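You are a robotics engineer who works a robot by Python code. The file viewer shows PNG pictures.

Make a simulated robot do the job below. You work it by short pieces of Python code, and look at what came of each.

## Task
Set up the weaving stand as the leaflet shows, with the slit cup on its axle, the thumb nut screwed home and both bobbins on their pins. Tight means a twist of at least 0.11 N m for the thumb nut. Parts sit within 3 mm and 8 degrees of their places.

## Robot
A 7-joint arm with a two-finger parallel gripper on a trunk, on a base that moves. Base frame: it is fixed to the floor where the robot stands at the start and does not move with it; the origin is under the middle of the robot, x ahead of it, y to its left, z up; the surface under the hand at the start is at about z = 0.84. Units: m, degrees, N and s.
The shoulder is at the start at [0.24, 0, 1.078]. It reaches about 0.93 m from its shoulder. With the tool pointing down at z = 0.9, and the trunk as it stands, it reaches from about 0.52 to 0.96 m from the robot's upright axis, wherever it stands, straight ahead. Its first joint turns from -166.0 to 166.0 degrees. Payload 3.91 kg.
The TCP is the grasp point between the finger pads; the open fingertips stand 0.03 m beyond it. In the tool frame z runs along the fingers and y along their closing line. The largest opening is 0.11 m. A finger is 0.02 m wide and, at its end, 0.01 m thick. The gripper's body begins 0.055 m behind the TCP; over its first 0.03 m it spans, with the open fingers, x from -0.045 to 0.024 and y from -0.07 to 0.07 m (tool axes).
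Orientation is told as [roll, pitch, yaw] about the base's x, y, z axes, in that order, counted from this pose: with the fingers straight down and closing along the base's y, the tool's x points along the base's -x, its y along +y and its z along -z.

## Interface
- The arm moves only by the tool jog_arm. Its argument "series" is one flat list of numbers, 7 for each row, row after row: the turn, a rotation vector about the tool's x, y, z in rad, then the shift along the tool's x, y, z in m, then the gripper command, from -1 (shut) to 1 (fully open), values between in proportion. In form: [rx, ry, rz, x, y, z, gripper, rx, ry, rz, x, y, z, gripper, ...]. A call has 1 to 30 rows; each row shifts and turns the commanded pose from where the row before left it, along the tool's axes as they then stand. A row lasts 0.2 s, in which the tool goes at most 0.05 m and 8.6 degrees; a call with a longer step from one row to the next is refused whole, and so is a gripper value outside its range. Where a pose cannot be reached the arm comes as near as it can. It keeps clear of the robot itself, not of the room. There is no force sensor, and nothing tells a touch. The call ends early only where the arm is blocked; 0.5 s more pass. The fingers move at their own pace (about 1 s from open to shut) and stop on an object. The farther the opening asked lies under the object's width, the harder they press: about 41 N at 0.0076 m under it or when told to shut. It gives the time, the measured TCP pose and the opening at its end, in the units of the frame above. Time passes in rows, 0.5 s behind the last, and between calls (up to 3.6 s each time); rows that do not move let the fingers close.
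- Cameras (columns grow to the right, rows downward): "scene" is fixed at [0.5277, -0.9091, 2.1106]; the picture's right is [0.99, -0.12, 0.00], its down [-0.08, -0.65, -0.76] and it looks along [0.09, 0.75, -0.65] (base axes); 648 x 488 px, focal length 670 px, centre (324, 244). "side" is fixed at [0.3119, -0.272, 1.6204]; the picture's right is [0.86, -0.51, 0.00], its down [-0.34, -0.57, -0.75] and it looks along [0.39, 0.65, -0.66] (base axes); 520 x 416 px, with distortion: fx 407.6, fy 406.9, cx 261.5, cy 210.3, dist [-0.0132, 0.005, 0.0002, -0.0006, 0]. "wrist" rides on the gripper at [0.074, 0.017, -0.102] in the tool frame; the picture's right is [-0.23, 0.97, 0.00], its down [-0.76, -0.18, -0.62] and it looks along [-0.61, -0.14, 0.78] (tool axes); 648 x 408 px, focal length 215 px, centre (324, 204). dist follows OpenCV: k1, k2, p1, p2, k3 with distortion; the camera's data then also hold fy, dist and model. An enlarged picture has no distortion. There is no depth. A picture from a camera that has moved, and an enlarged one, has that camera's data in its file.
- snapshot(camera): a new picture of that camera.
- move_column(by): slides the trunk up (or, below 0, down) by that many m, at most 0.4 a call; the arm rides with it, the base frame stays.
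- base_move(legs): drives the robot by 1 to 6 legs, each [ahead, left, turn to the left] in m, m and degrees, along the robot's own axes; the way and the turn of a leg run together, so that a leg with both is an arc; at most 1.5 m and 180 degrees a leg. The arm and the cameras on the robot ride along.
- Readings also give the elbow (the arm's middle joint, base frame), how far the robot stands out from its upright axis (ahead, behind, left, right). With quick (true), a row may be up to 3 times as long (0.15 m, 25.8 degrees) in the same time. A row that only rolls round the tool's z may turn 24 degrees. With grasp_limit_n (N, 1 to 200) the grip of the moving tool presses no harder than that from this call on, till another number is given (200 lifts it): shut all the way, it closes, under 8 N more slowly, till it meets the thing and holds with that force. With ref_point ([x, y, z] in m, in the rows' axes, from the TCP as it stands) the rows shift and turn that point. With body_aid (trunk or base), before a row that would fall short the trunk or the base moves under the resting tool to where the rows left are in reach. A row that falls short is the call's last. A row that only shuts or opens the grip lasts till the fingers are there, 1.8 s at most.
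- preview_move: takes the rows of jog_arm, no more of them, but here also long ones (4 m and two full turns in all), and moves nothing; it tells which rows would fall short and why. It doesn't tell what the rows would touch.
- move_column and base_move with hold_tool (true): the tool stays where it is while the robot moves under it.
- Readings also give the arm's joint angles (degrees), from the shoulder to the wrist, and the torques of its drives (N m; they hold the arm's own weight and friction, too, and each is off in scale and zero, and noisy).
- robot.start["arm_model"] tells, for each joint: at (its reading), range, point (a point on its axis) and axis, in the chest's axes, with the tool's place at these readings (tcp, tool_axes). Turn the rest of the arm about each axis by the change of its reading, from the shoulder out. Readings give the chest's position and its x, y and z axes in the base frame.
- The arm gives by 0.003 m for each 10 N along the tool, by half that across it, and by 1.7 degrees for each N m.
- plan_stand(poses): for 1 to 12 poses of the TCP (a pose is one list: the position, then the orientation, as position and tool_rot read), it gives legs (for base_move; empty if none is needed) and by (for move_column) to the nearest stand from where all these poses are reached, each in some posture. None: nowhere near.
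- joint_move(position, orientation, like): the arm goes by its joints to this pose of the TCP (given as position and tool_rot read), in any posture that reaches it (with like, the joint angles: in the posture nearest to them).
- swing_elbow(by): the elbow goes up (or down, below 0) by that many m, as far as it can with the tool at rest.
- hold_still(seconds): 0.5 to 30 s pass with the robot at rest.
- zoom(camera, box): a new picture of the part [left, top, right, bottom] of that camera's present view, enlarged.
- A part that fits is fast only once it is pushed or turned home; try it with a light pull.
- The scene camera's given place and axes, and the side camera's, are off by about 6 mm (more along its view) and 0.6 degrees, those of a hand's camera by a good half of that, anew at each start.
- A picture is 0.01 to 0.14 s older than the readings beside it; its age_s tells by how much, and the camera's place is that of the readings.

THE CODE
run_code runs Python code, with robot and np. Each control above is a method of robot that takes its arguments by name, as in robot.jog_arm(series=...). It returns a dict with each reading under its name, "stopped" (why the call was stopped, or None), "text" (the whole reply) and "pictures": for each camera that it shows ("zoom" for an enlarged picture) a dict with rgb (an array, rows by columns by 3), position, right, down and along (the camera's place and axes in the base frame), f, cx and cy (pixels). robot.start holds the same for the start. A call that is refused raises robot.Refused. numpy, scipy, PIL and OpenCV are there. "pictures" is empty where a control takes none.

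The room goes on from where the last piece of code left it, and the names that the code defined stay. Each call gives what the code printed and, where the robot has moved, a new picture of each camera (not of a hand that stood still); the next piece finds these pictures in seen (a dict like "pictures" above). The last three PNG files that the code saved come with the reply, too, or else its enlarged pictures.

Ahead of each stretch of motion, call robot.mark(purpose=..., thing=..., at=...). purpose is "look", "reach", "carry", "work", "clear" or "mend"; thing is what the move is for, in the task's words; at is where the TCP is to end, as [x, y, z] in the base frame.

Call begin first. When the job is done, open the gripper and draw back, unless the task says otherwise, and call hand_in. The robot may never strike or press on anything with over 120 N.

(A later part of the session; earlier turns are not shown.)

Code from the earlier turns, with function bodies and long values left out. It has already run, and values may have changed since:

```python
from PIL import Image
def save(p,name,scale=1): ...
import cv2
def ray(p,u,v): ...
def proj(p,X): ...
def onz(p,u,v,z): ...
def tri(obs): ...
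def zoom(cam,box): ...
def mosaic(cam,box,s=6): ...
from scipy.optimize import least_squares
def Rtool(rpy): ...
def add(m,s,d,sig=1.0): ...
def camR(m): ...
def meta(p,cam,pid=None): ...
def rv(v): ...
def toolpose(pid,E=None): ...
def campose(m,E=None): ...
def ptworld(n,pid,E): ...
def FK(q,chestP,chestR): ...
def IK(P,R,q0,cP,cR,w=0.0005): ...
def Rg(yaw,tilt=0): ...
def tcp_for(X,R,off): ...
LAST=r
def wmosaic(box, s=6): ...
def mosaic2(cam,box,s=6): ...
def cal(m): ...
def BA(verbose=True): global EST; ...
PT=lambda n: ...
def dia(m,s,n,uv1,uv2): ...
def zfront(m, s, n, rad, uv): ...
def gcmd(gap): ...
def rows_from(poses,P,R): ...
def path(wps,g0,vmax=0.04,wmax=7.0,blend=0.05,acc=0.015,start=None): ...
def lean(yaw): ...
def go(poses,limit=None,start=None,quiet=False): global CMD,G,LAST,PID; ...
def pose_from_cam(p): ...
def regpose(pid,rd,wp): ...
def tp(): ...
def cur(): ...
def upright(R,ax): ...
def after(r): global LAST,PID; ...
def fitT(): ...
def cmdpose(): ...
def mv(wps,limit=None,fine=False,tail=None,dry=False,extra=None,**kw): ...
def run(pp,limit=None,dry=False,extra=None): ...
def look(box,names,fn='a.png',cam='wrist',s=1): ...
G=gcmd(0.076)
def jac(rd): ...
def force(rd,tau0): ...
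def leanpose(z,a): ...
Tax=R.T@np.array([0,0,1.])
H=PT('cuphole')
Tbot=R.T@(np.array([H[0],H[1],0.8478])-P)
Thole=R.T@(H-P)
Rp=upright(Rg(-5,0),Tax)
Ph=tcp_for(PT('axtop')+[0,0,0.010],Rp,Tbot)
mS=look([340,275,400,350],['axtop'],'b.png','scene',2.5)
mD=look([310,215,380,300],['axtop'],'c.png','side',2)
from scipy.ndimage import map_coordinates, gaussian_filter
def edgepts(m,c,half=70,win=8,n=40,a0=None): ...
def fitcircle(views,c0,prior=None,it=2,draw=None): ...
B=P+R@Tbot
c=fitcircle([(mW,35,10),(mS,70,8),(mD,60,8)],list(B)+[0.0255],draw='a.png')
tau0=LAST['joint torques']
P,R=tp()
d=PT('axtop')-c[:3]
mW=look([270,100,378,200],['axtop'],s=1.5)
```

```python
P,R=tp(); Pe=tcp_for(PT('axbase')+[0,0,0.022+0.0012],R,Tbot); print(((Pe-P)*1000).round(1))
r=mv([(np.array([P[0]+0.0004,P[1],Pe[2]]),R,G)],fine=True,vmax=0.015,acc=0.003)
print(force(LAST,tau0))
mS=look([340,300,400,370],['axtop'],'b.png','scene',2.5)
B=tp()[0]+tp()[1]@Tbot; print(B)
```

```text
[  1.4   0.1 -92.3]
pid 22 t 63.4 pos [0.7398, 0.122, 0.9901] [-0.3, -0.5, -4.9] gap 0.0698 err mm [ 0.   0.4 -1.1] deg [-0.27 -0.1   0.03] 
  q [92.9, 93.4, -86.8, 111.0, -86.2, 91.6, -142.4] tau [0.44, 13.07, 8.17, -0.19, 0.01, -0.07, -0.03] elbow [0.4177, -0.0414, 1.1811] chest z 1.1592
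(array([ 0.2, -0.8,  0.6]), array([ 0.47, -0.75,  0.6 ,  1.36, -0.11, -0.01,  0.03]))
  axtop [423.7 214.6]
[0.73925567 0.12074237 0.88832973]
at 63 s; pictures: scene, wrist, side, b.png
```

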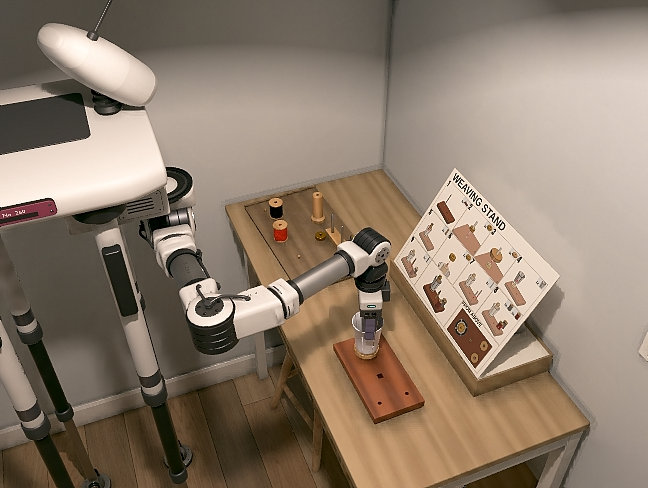

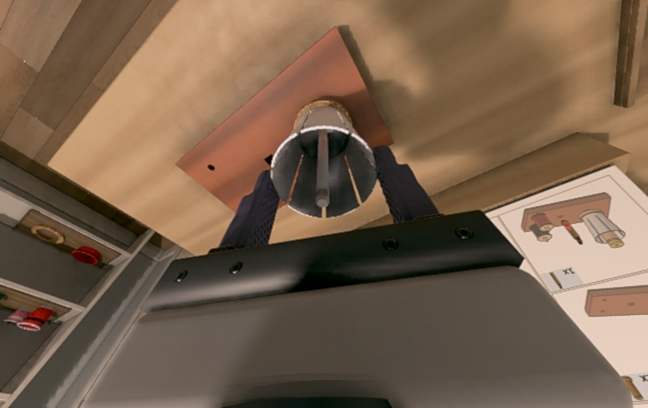

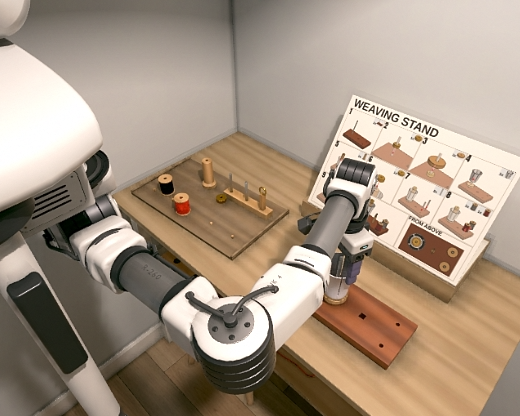

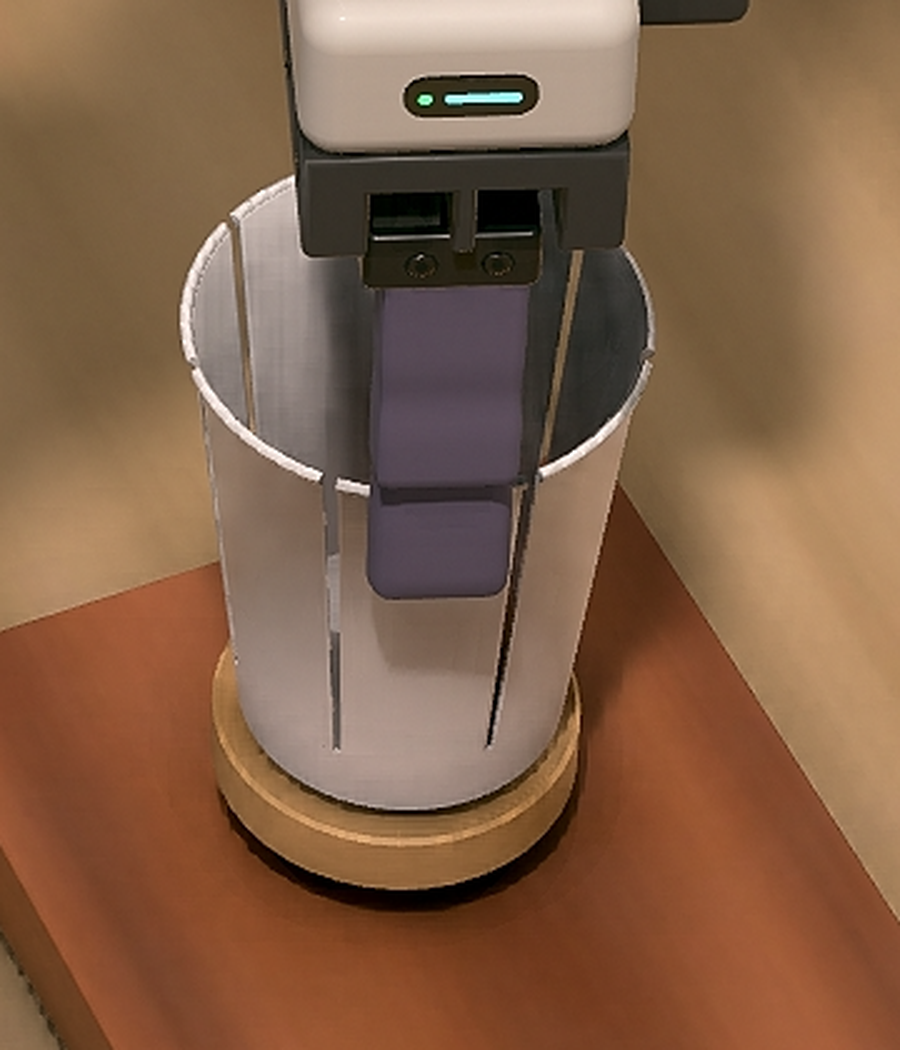

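```python
P,R=cmdpose(); P=P-[0,0,0.0012]
r=run([(P,R,G),(P,R,G),(P,R,gcmd(0.088))])
robot.mark(purpose='clear',thing='slit cup',at=[float(x) for x in P+[0,0,0.06]])
Rs=Rg(10,0); Ps=tcp_for(PT('sleeve'),Rs,[0,0,0.03-0.016])
robot.mark(purpose='reach',thing='wooden sleeve',at=[float(x) for x in Ps])
Pc,Rc=cmdpose()
pp=path([(P+[0,0,0.085],R,G),(Ps+[0,0,0.09],Rs,G),(Ps+[0,0,0.03],Rs,G,0.025)],G,start=(Pc,Rc),blend=[0.035,0.045])
pp=[(p,R_,G if p[1]<0.25 else gcmd(0.052)) for p,R_,g in pp]
r=run(pp)
mW=look([170,40,420,240],['sleeve','nut','red','black','pegd','pin1'])
mS=look([340,300,400,370],['axtop'],'b.png','scene',2.5)
```

```text
pid 23 t 64.2 pos [0.7393, 0.123, 0.9883] [-0.3, -0.5, -4.9] gap 0.0879 err mm [-1.  -0.   0.6] deg [-0.26 -0.15 -0.09] 
  q [92.9, 93.3, -86.9, 111.0, -86.3, 91.6, -142.3] tau [0.86, 13.87, 8.13, 0.01, 0.03, 0.06, -0.03] elbow [0.4148, -0.0435, 1.1818] chest z 1.1592
pid 24 t 68.8 pos [0.6795, 0.6574, 0.989] [0.1, 0.0, 10.0] gap 0.0525 err mm [-2.2  0.3  0.9] deg [-0.03  0.14 -0.13] 
  q [21.1, 100.8, -93.6, 100.8, -80.0, 84.4, -96.7] tau [0.94, 15.09, 8.74, -1.11, 0.06, 0.05, -0.1] elbow [0.6694, 0.2988, 1.2247] chest z 1.1562
  sleeve [925.  739.3]
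  nut [445.  549.6]
  red [ 166.1 -432.3]
  black [1224.1 -614. ]
  pegd [ 777.5 -480.4]
  pin1 [397.  939.2]
  axtop [423.7 214.6]
at 69 s; pictures: scene, wrist, side, a.png, b.png
```

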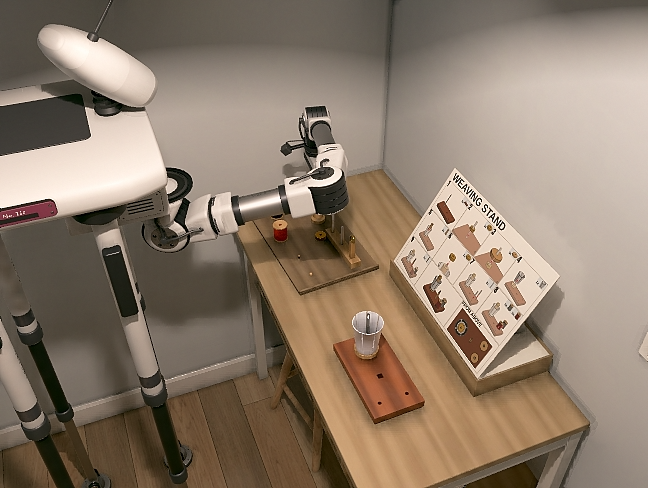

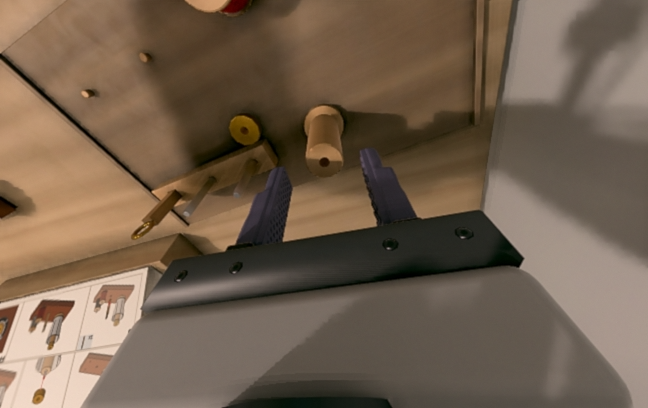

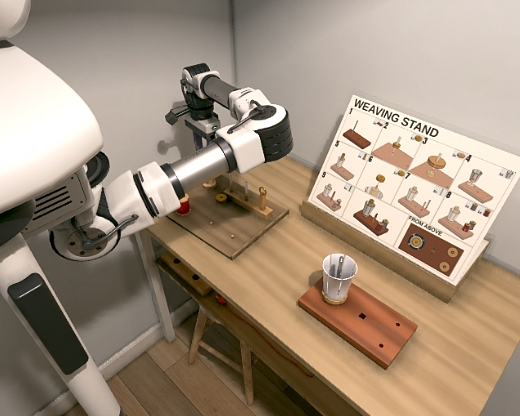

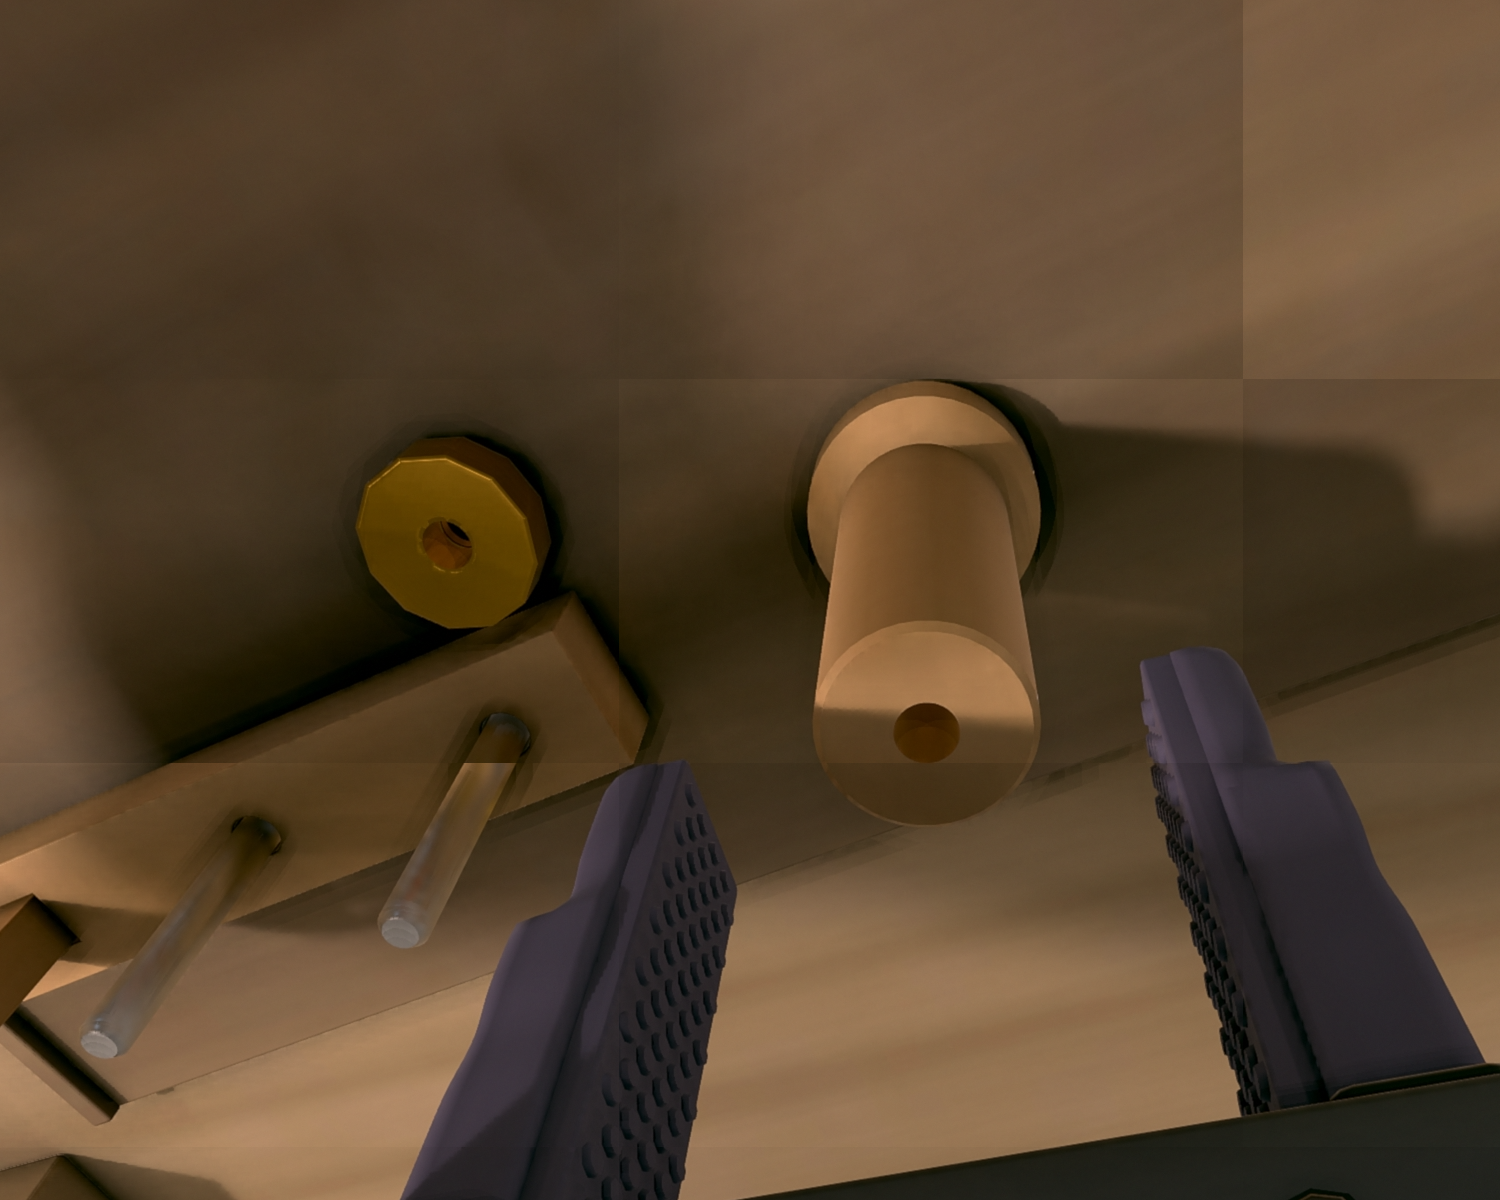

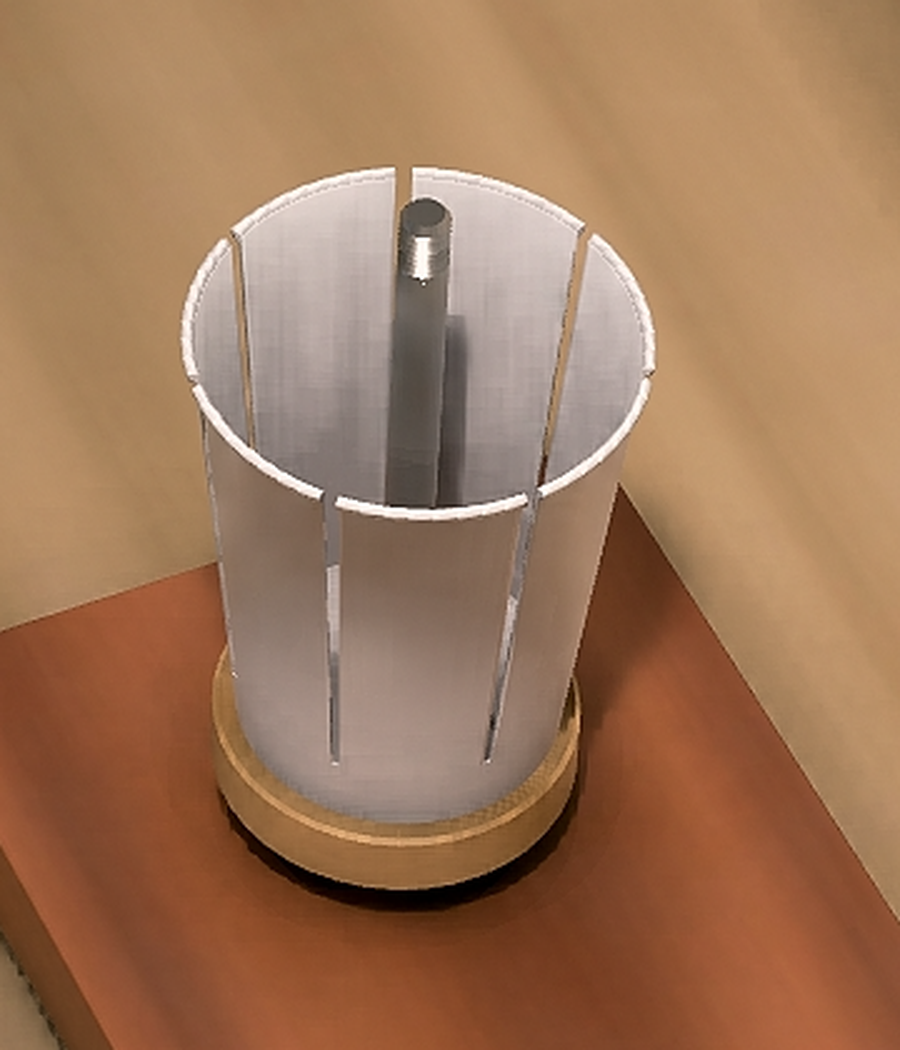

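```python
add(mW,1,{'sleeve':(926.5,733),'nut':(446,544),'pin1':(400,935),'pin2':(99,1046)},1.5)
BA(['sleeve','nut'])
Ps=tcp_for(PT('sleeve'),Rs,[0,0,0.03-0.017])
r=mv([(Ps,Rs,G)],limit=20,fine=True,tail=[gcmd(0.024)],vmax=0.012,acc=0.005)
mW=look([170,80,400,240],['sleeve','nut','pin1'])
```

```text
rms 0.43
scene [1.4 1.8 6.4] [-0.12 -0.42  0.14] 0.0017 sd [2.  2.  6.2] [0.07 0.07 0.08]
side [ 3.   2.3 -6.8] [-0.23 -0.12 -0.  ] 0.0013 sd [1.4 1.5 3.2] [0.08 0.07 0.07]
wrist [-0.5  1.5 -5.1] [0.07 0.12 0.12] -0.001 sd [0.2 0.4 0.7] [0.08 0.06 0.05]
fin [0.0097 0.0294 0.0007]
pose 18 [ 0.68 -0.6   0.4 ] [-0.02  0.01 -0.  ]
pose 19 [-1.06  0.13  0.17] [-0.01  0.03  0.01]
pose 20 [-0.33  0.45  0.05] [0.04 0.02 0.03]
pose 24 [ 0.45 -0.28  0.51] [-0.   -0.05 -0.04]
nut [0.6794 0.571  0.8631] [0.4 0.3 0.7]
sleeve [0.681 0.657 0.942] [0.4 0.4 0.7]
pid 25 t 71.6 pos [0.6814, 0.6599, 0.9554] [-0.1, -0.1, 10.0] gap 0.0286 err mm [1.  0.4 0.6] deg [-0.17  0.09 -0.3 ] 
  q [20.7, 98.4, -96.6, 100.6, -82.9, 82.1, -96.6] tau [1.01, 14.47, 8.57, -1.14, 0.11, 0.03, -0.14] elbow [0.6678, 0.3009, 1.2058] chest z 1.1562
  sleeve [923.  601.9]
  nut [377.  351.7]
  pin1 [308.2 815.6]
at 72 s; pictures: scene, wrist, side, a.png
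```

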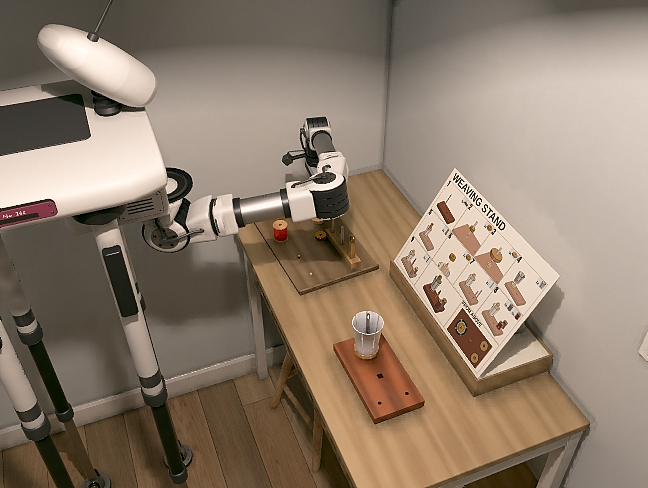

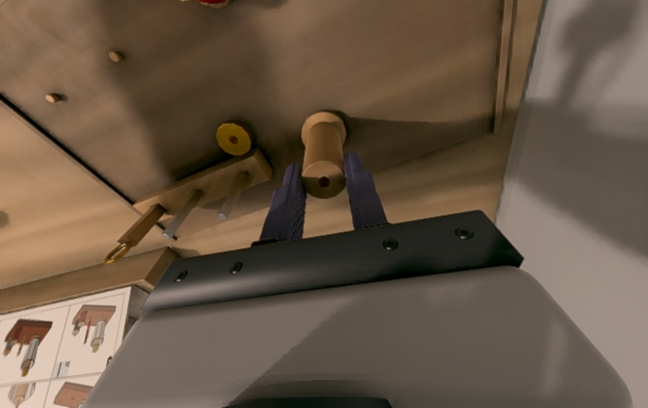

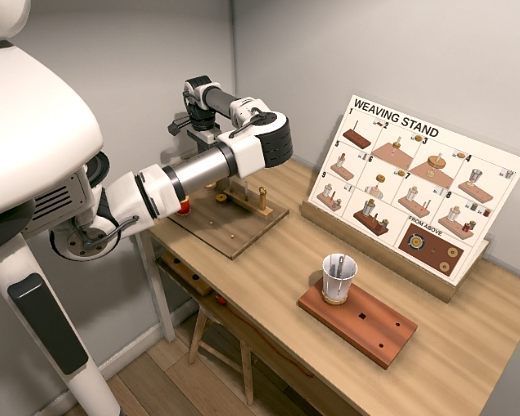

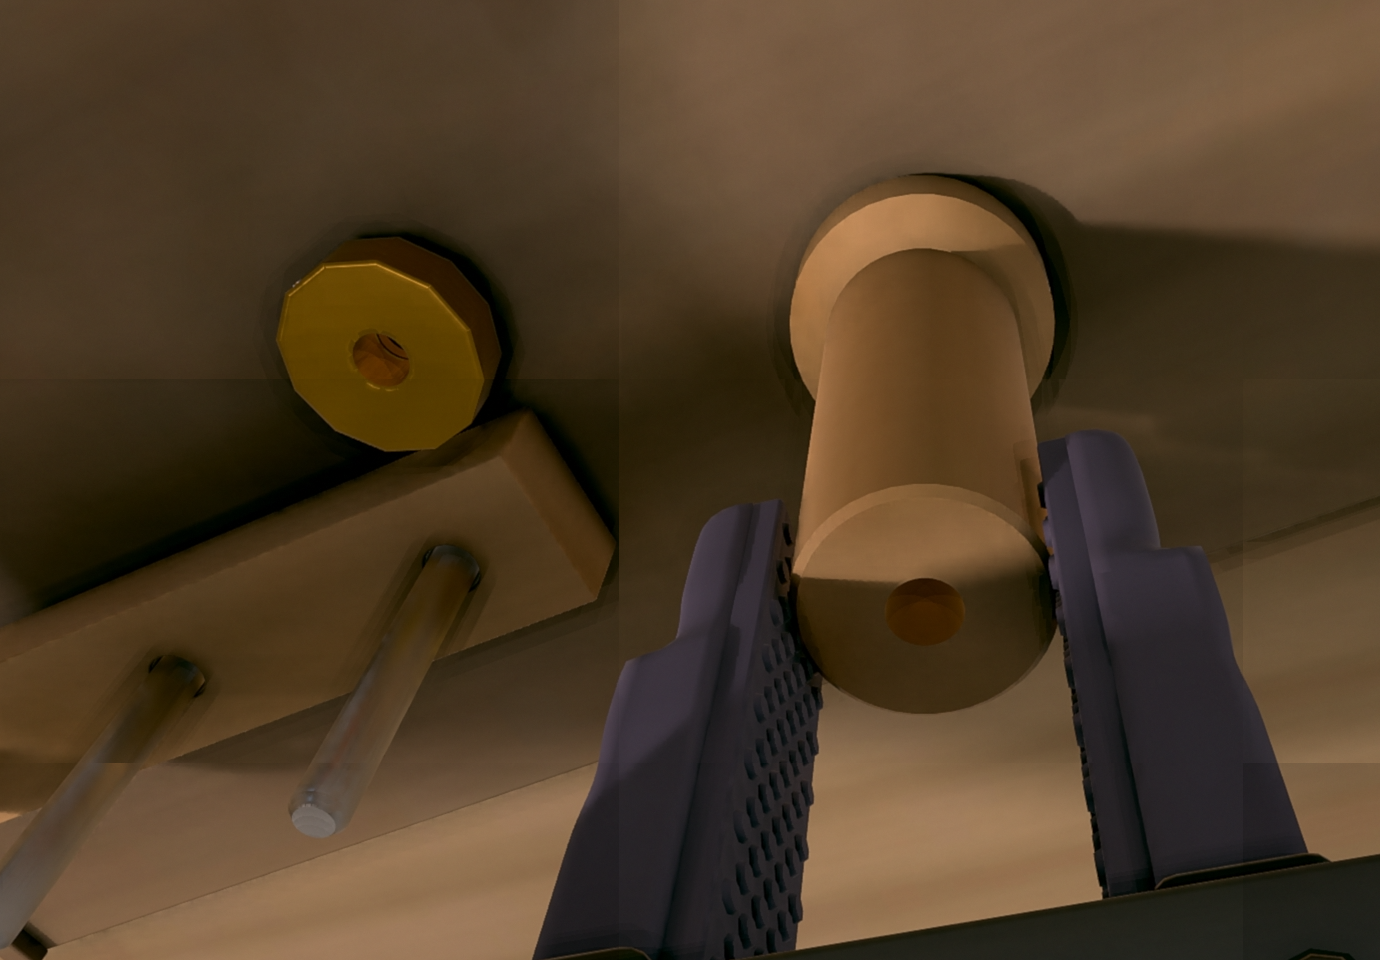

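```python
add(mW,1,{'nut':(380,360),'pin1':(314,821)},1.5)
BA(False)
P,R=tp(); top=onz(cal(mW),925,611.5,PT('sleeve')[2]); print((top-PT('sleeve')).round(4))
Ttop=R.T@(top-P); Tax=R.T@np.array([0,0,1.]); LS=PT('sleeve')[2]-0.8478; Tbot=Ttop-LS*Tax; print(Ttop.round(4),Tbot.round(4),LS)
Rp=upright(Rg(-5,0),Tax); Ph=tcp_for(PT('axtop')+[0,0,0.010],Rp,Tbot)
robot.mark(purpose='carry',thing='wooden sleeve',at=[float(x) for x in tcp_for(PT('axbase')+[0,0,0.025],Rp,Tbot)])
r=mv([(P+[0,0,0.185],R,G),(Ph+[0,0,0.025],Rp,G),(Ph,Rp,G,0.012)],blend=[0.06,0.025],acc=0.01,vmax=0.038)
mW=look([205,10,420,230],['cNL','cNR','cFL','hn','sq1','axtop'])
mS=look([340,275,400,350],['axtop'],'b.png','scene',2.5)
mD=look([310,215,380,300],['axtop'],'c.png','side',2)
```

```text
rms 0.43
[ 0.0002 -0.      0.    ]
[ 0.0012 -0.      0.0124] [1.100e-03 1.000e-04 1.067e-01] 0.0942233461328037
pid 26 t 76.8 pos [0.7404, 0.1191, 1.1143] [0.0, 0.1, -4.9] gap 0.0287 err mm [-1.5 -1.2 -0. ] deg [-0.05  0.08 -0.09] 
  q [92.1, 103.7, -76.0, 104.7, -72.9, 99.7, -144.8] tau [0.23, 13.72, 7.84, -1.33, 0.04, -0.03, 0.0] elbow [0.4203, -0.0293, 1.2483] chest z 1.1551
  cNL [769.4 116. ]
  cNR [ 69.2 714.7]
  cFL [1020.5  614. ]
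  hn [227.2 731.4]
  sq1 [494.5 664.5]
  axtop [722.3 711.3]
  axtop [423.7 589.6]
  axtop [381.  508.9]
at 77 s; pictures: scene, wrist, side, a.png, b.png, c.png
```

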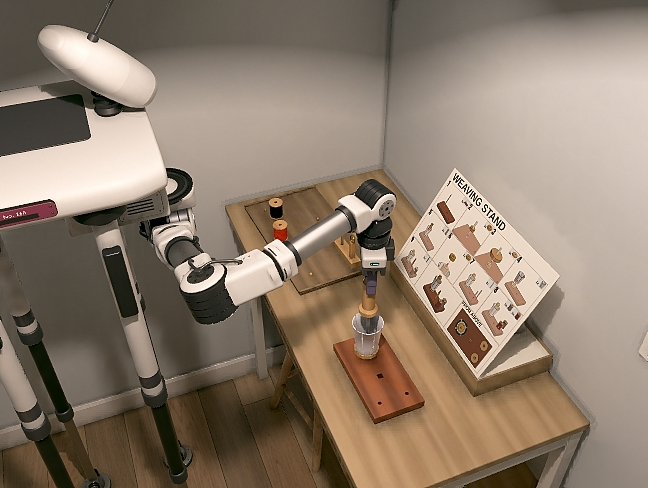

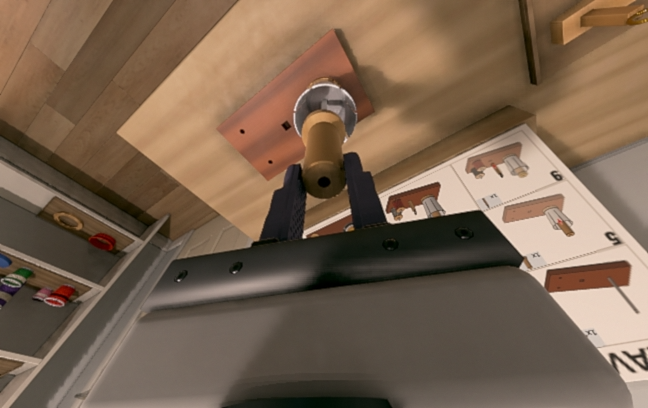

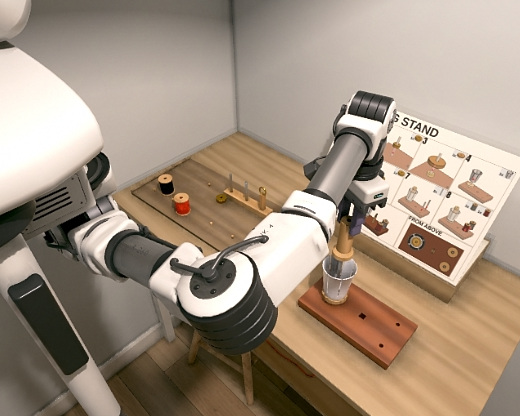

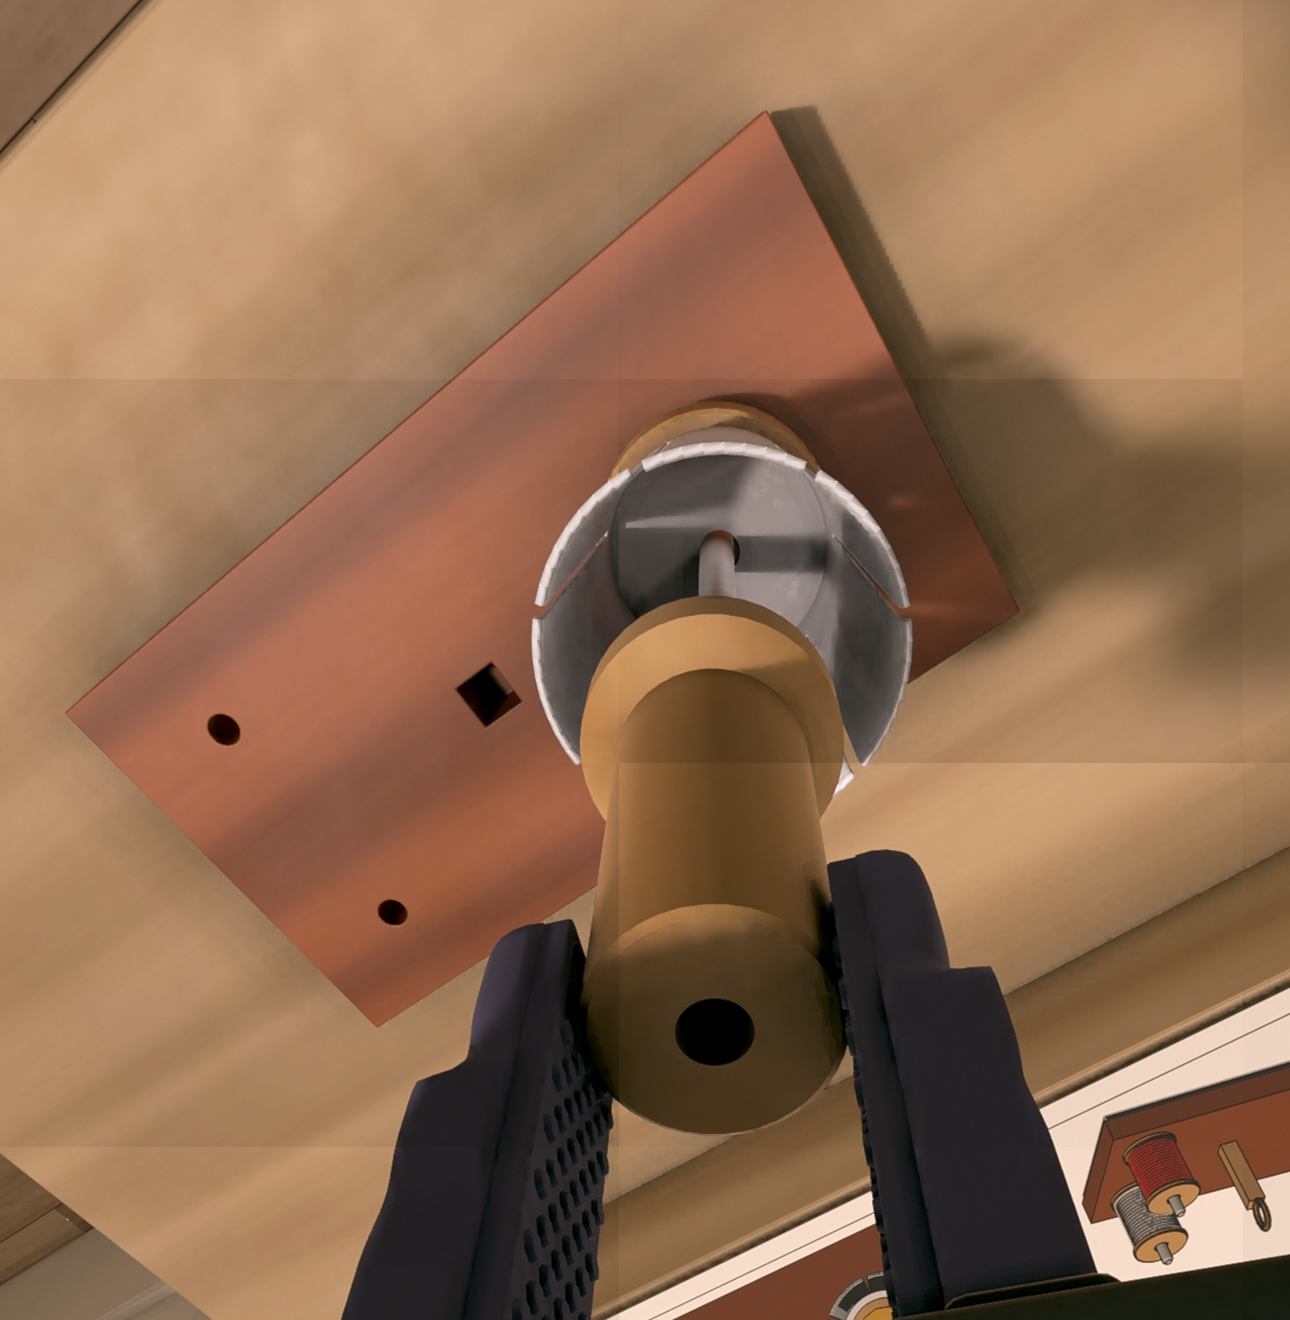

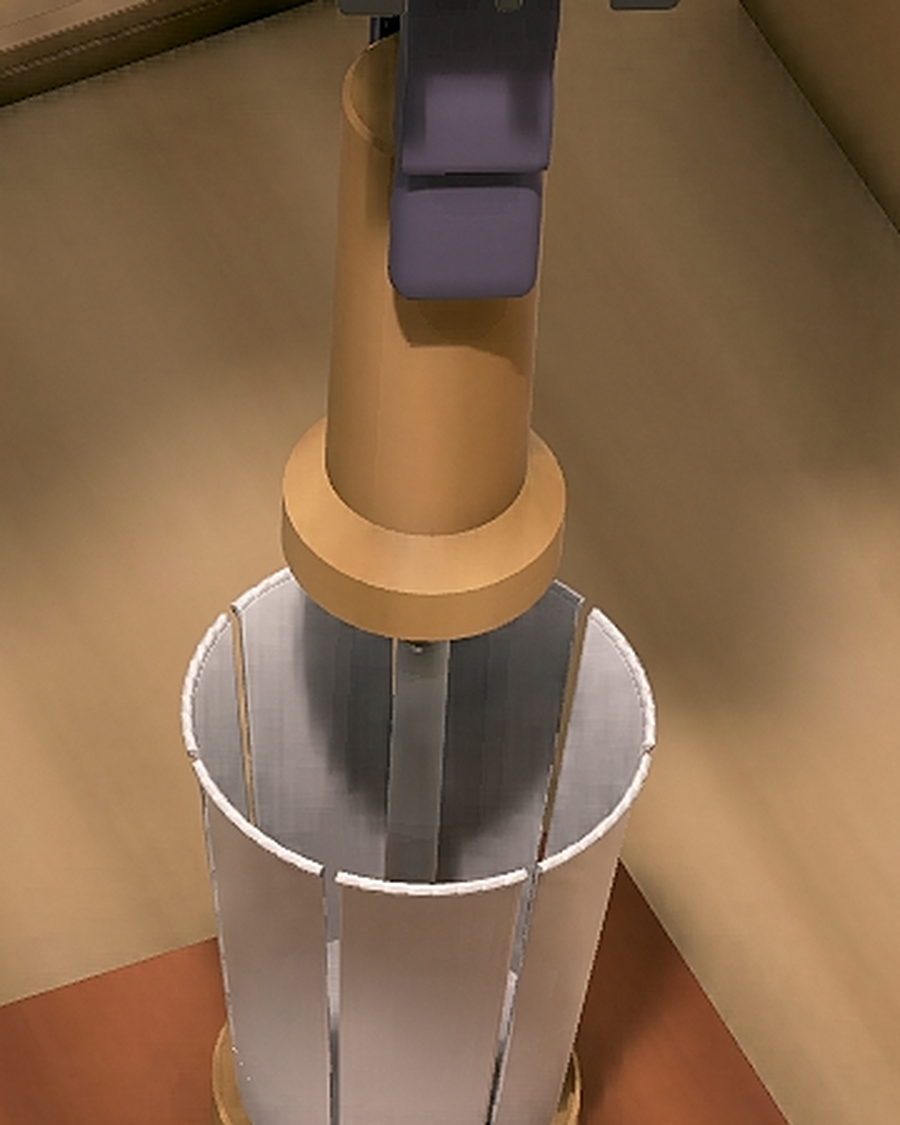

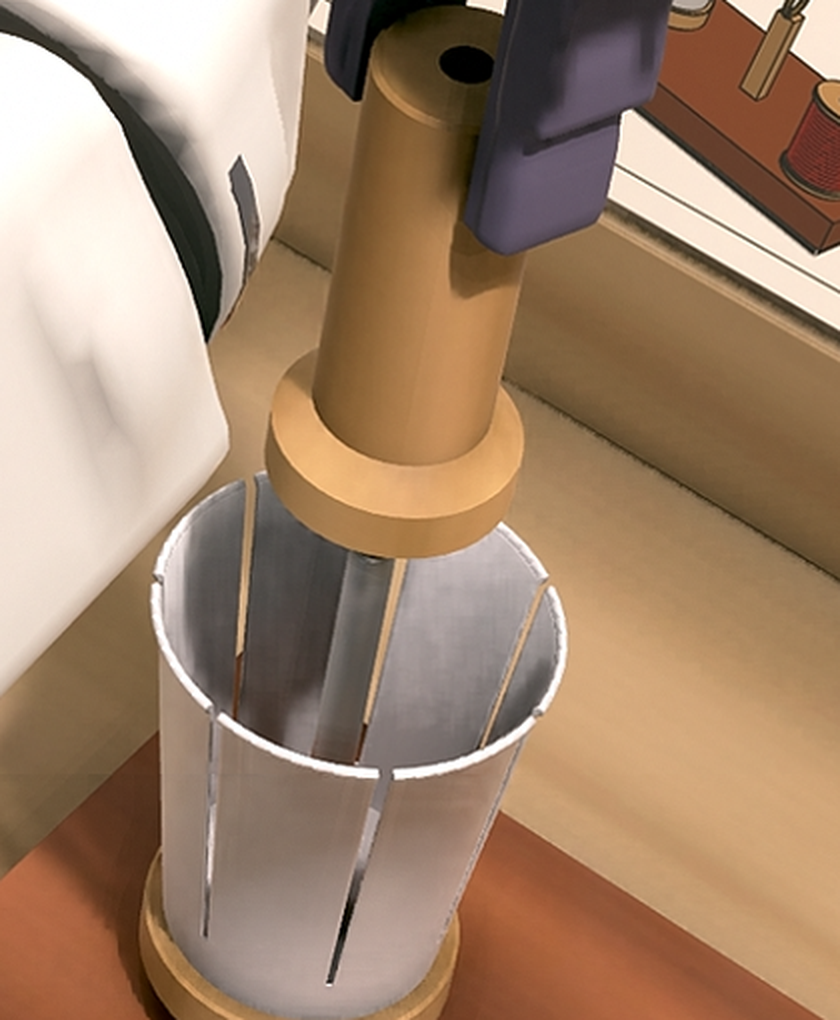

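```python
add(mW,1,{'cNL':(767,111),'cNR':(66,712),'cFL':(1019,611),'cFR':(377,1027),'hn':(224,729.5),'hf':(392.5,912.5),'sq1':(491,661),'sq2':(521,699),'sq3':(488,727),'sq4':(455,689)},1.3)
BA(False)
P,R=tp(); B=P+R@Tbot; print('by grip: bottom - axle top',((B-PT('axtop'))*1000).round(2))
c=fitcircle([(mW,40,9),(mS,70,7),(mD,60,7)],list(B)+[0.0212],draw='a.png'); print(((c[:3]-PT('axtop'))*1000).round(2))
T_,e=tri([(cal(mW),715,1032),(cal(mD),467/2,64/2)]); print('top',((T_-PT('axtop'))*1000).round(2),e,((P+R@Ttop-PT('axtop'))*1000).round(2))
```

```text
rms 0.42
by grip: bottom - axle top [-0.83 -1.05  9.72]
circle [0.7383 0.119  1.0106 0.021 ] med res 0.23 [40, 40, 40]
[-1.   -1.12 12.7 ]
top [ -0.95  -0.94 104.57] [0.00013085957655554302, 0.00013085957655565366] [ -0.76  -1.   103.95]
at 77 s; pictures: a.png
```

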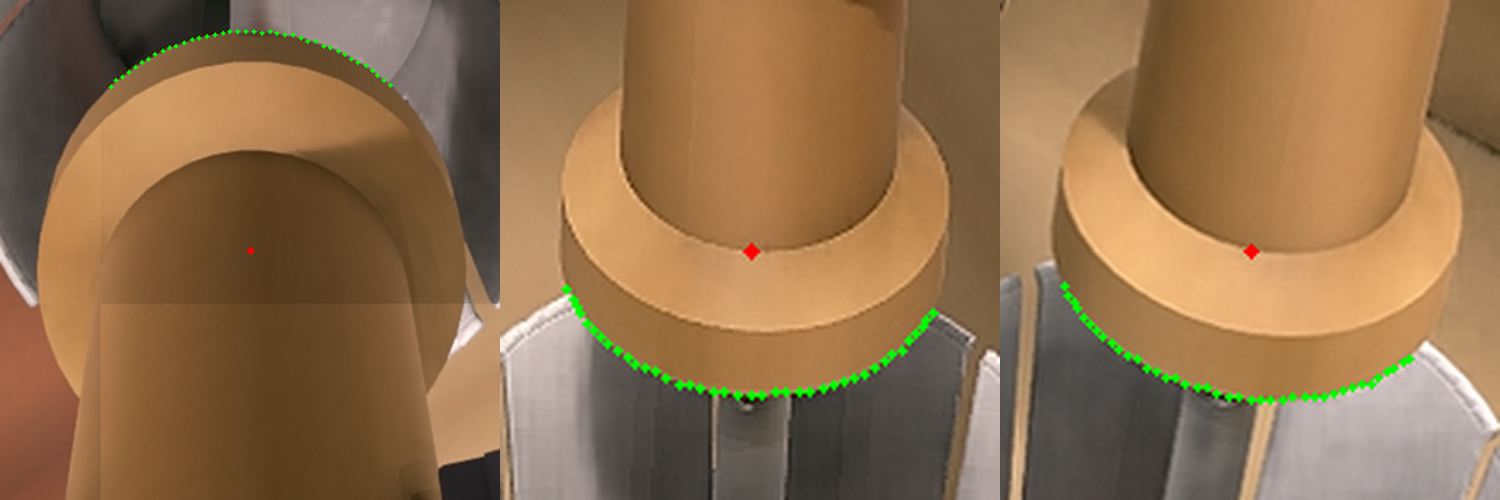

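```python
tau0=LAST['joint torques']; Tbot=R.T@(c[:3]-P)
d=PT('axtop')-c[:3]
r=mv([(P+[d[0],d[1],-0.007],R,G,0.004),(P+[d[0],d[1],-0.028],R,G,0.005)],fine=True,blend=0.002,acc=0.002)
print(force(LAST,tau0))
mS=look([340,275,400,350],['axtop'],'b.png','scene',2.5)
mW=look([270,80,378,210],['axtop'],s=1)
```

```text
pid 27 t 78.7 pos [0.7407, 0.1218, 1.087] [-0.4, 0.2, -5.0] gap 0.0287 err mm [-1.  -0.3  0.2] deg [-0.29  0.13 -0.11] 
  q [91.9, 101.8, -78.5, 106.3, -75.4, 97.7, -144.0] tau [-0.8, 13.82, 8.42, -1.14, 0.51, -0.2, -0.15] elbow [0.4178, -0.032, 1.2334] chest z 1.1551
(array([ 0.3, -2.1, -1.2]), array([-0.17, -0.02, -0.06, -0.34,  0.01,  0.01, -0.15]))
  axtop [423.7 589.7]
  axtop [321.  347.7]
at 79 s; pictures: scene, wrist, side, b.png, a.png
```

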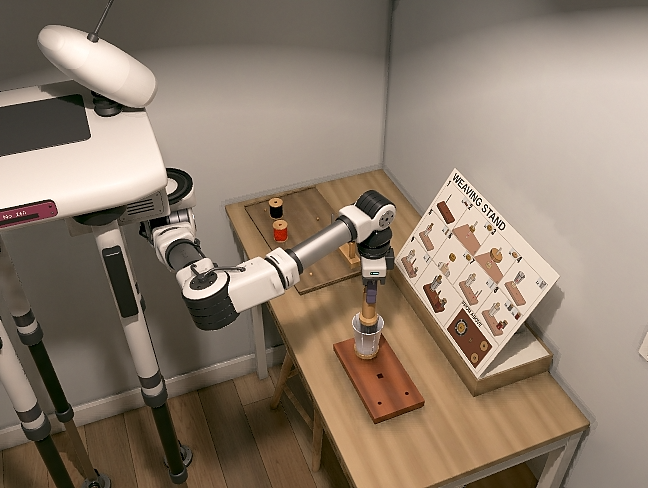

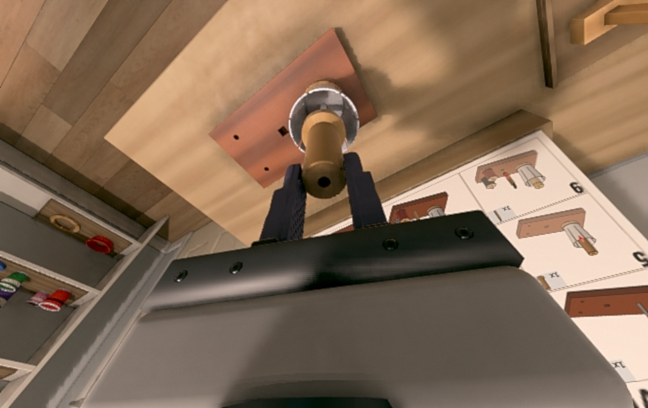

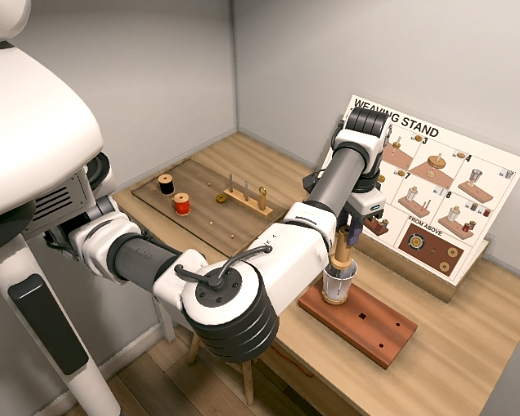

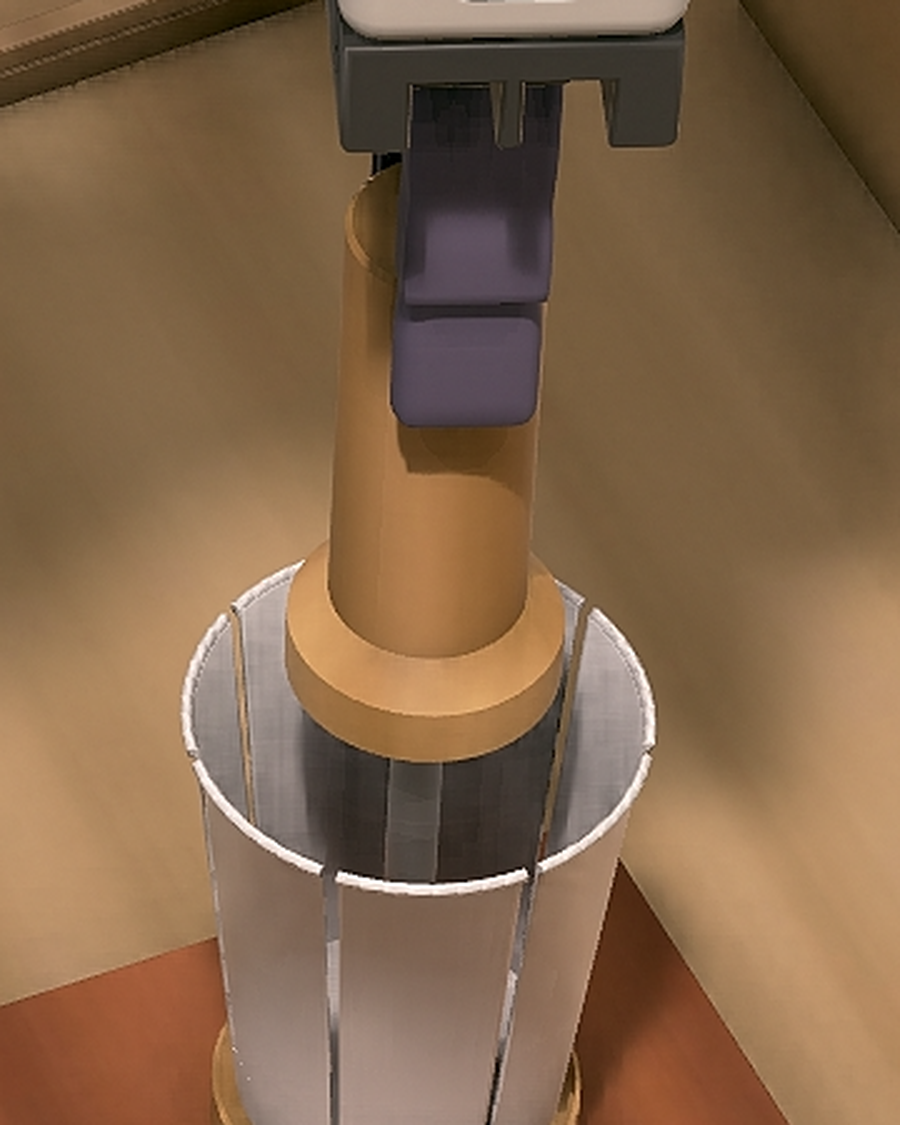

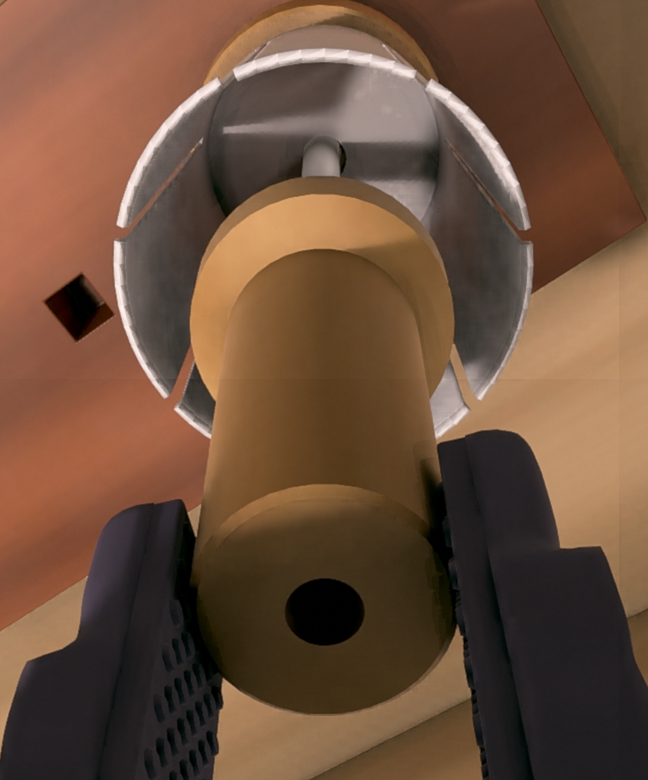

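```python
P,R=tp()
r=mv([(P+[-0.0004,-0.0005,-0.012],R,G),(P+[-0.0004,-0.0005,-0.091],R,G)],fine=True,vmax=0.014,acc=0.003,blend=0.004)
print(force(LAST,[0.44,13.07,8.17,-0.19,0.01,-0.07,-0.03]))
mW=look([270,80,378,230],['axtop'],s=1)
P,R=tp(); print(P+R@Tbot, P+R@Ttop)
```

```text
pid 28 t 81.1 pos [0.7419, 0.1211, 0.9984] [0.0, 0.1, -5.0] gap 0.0287 err mm [-1.2  0.3  2.3] deg [-0.11  0.2  -0.12] 
  q [92.5, 95.4, -86.9, 109.8, -83.8, 91.3, -143.0] tau [-1.59, 11.13, 6.04, -0.21, -0.03, -0.79, -0.01] elbow [0.4183, -0.0396, 1.1928] chest z 1.1554
(array([-2.9, -1.8,  7. ]), array([-0.73,  0.16, -0.14, -0.33, -0.04,  0.06,  0.02]))
  axtop [319.7 685.6]
[0.73799755 0.12073902 0.89425905] [0.73847819 0.12100172 0.98550498]
at 81 s; pictures: scene, wrist, side, a.png
```

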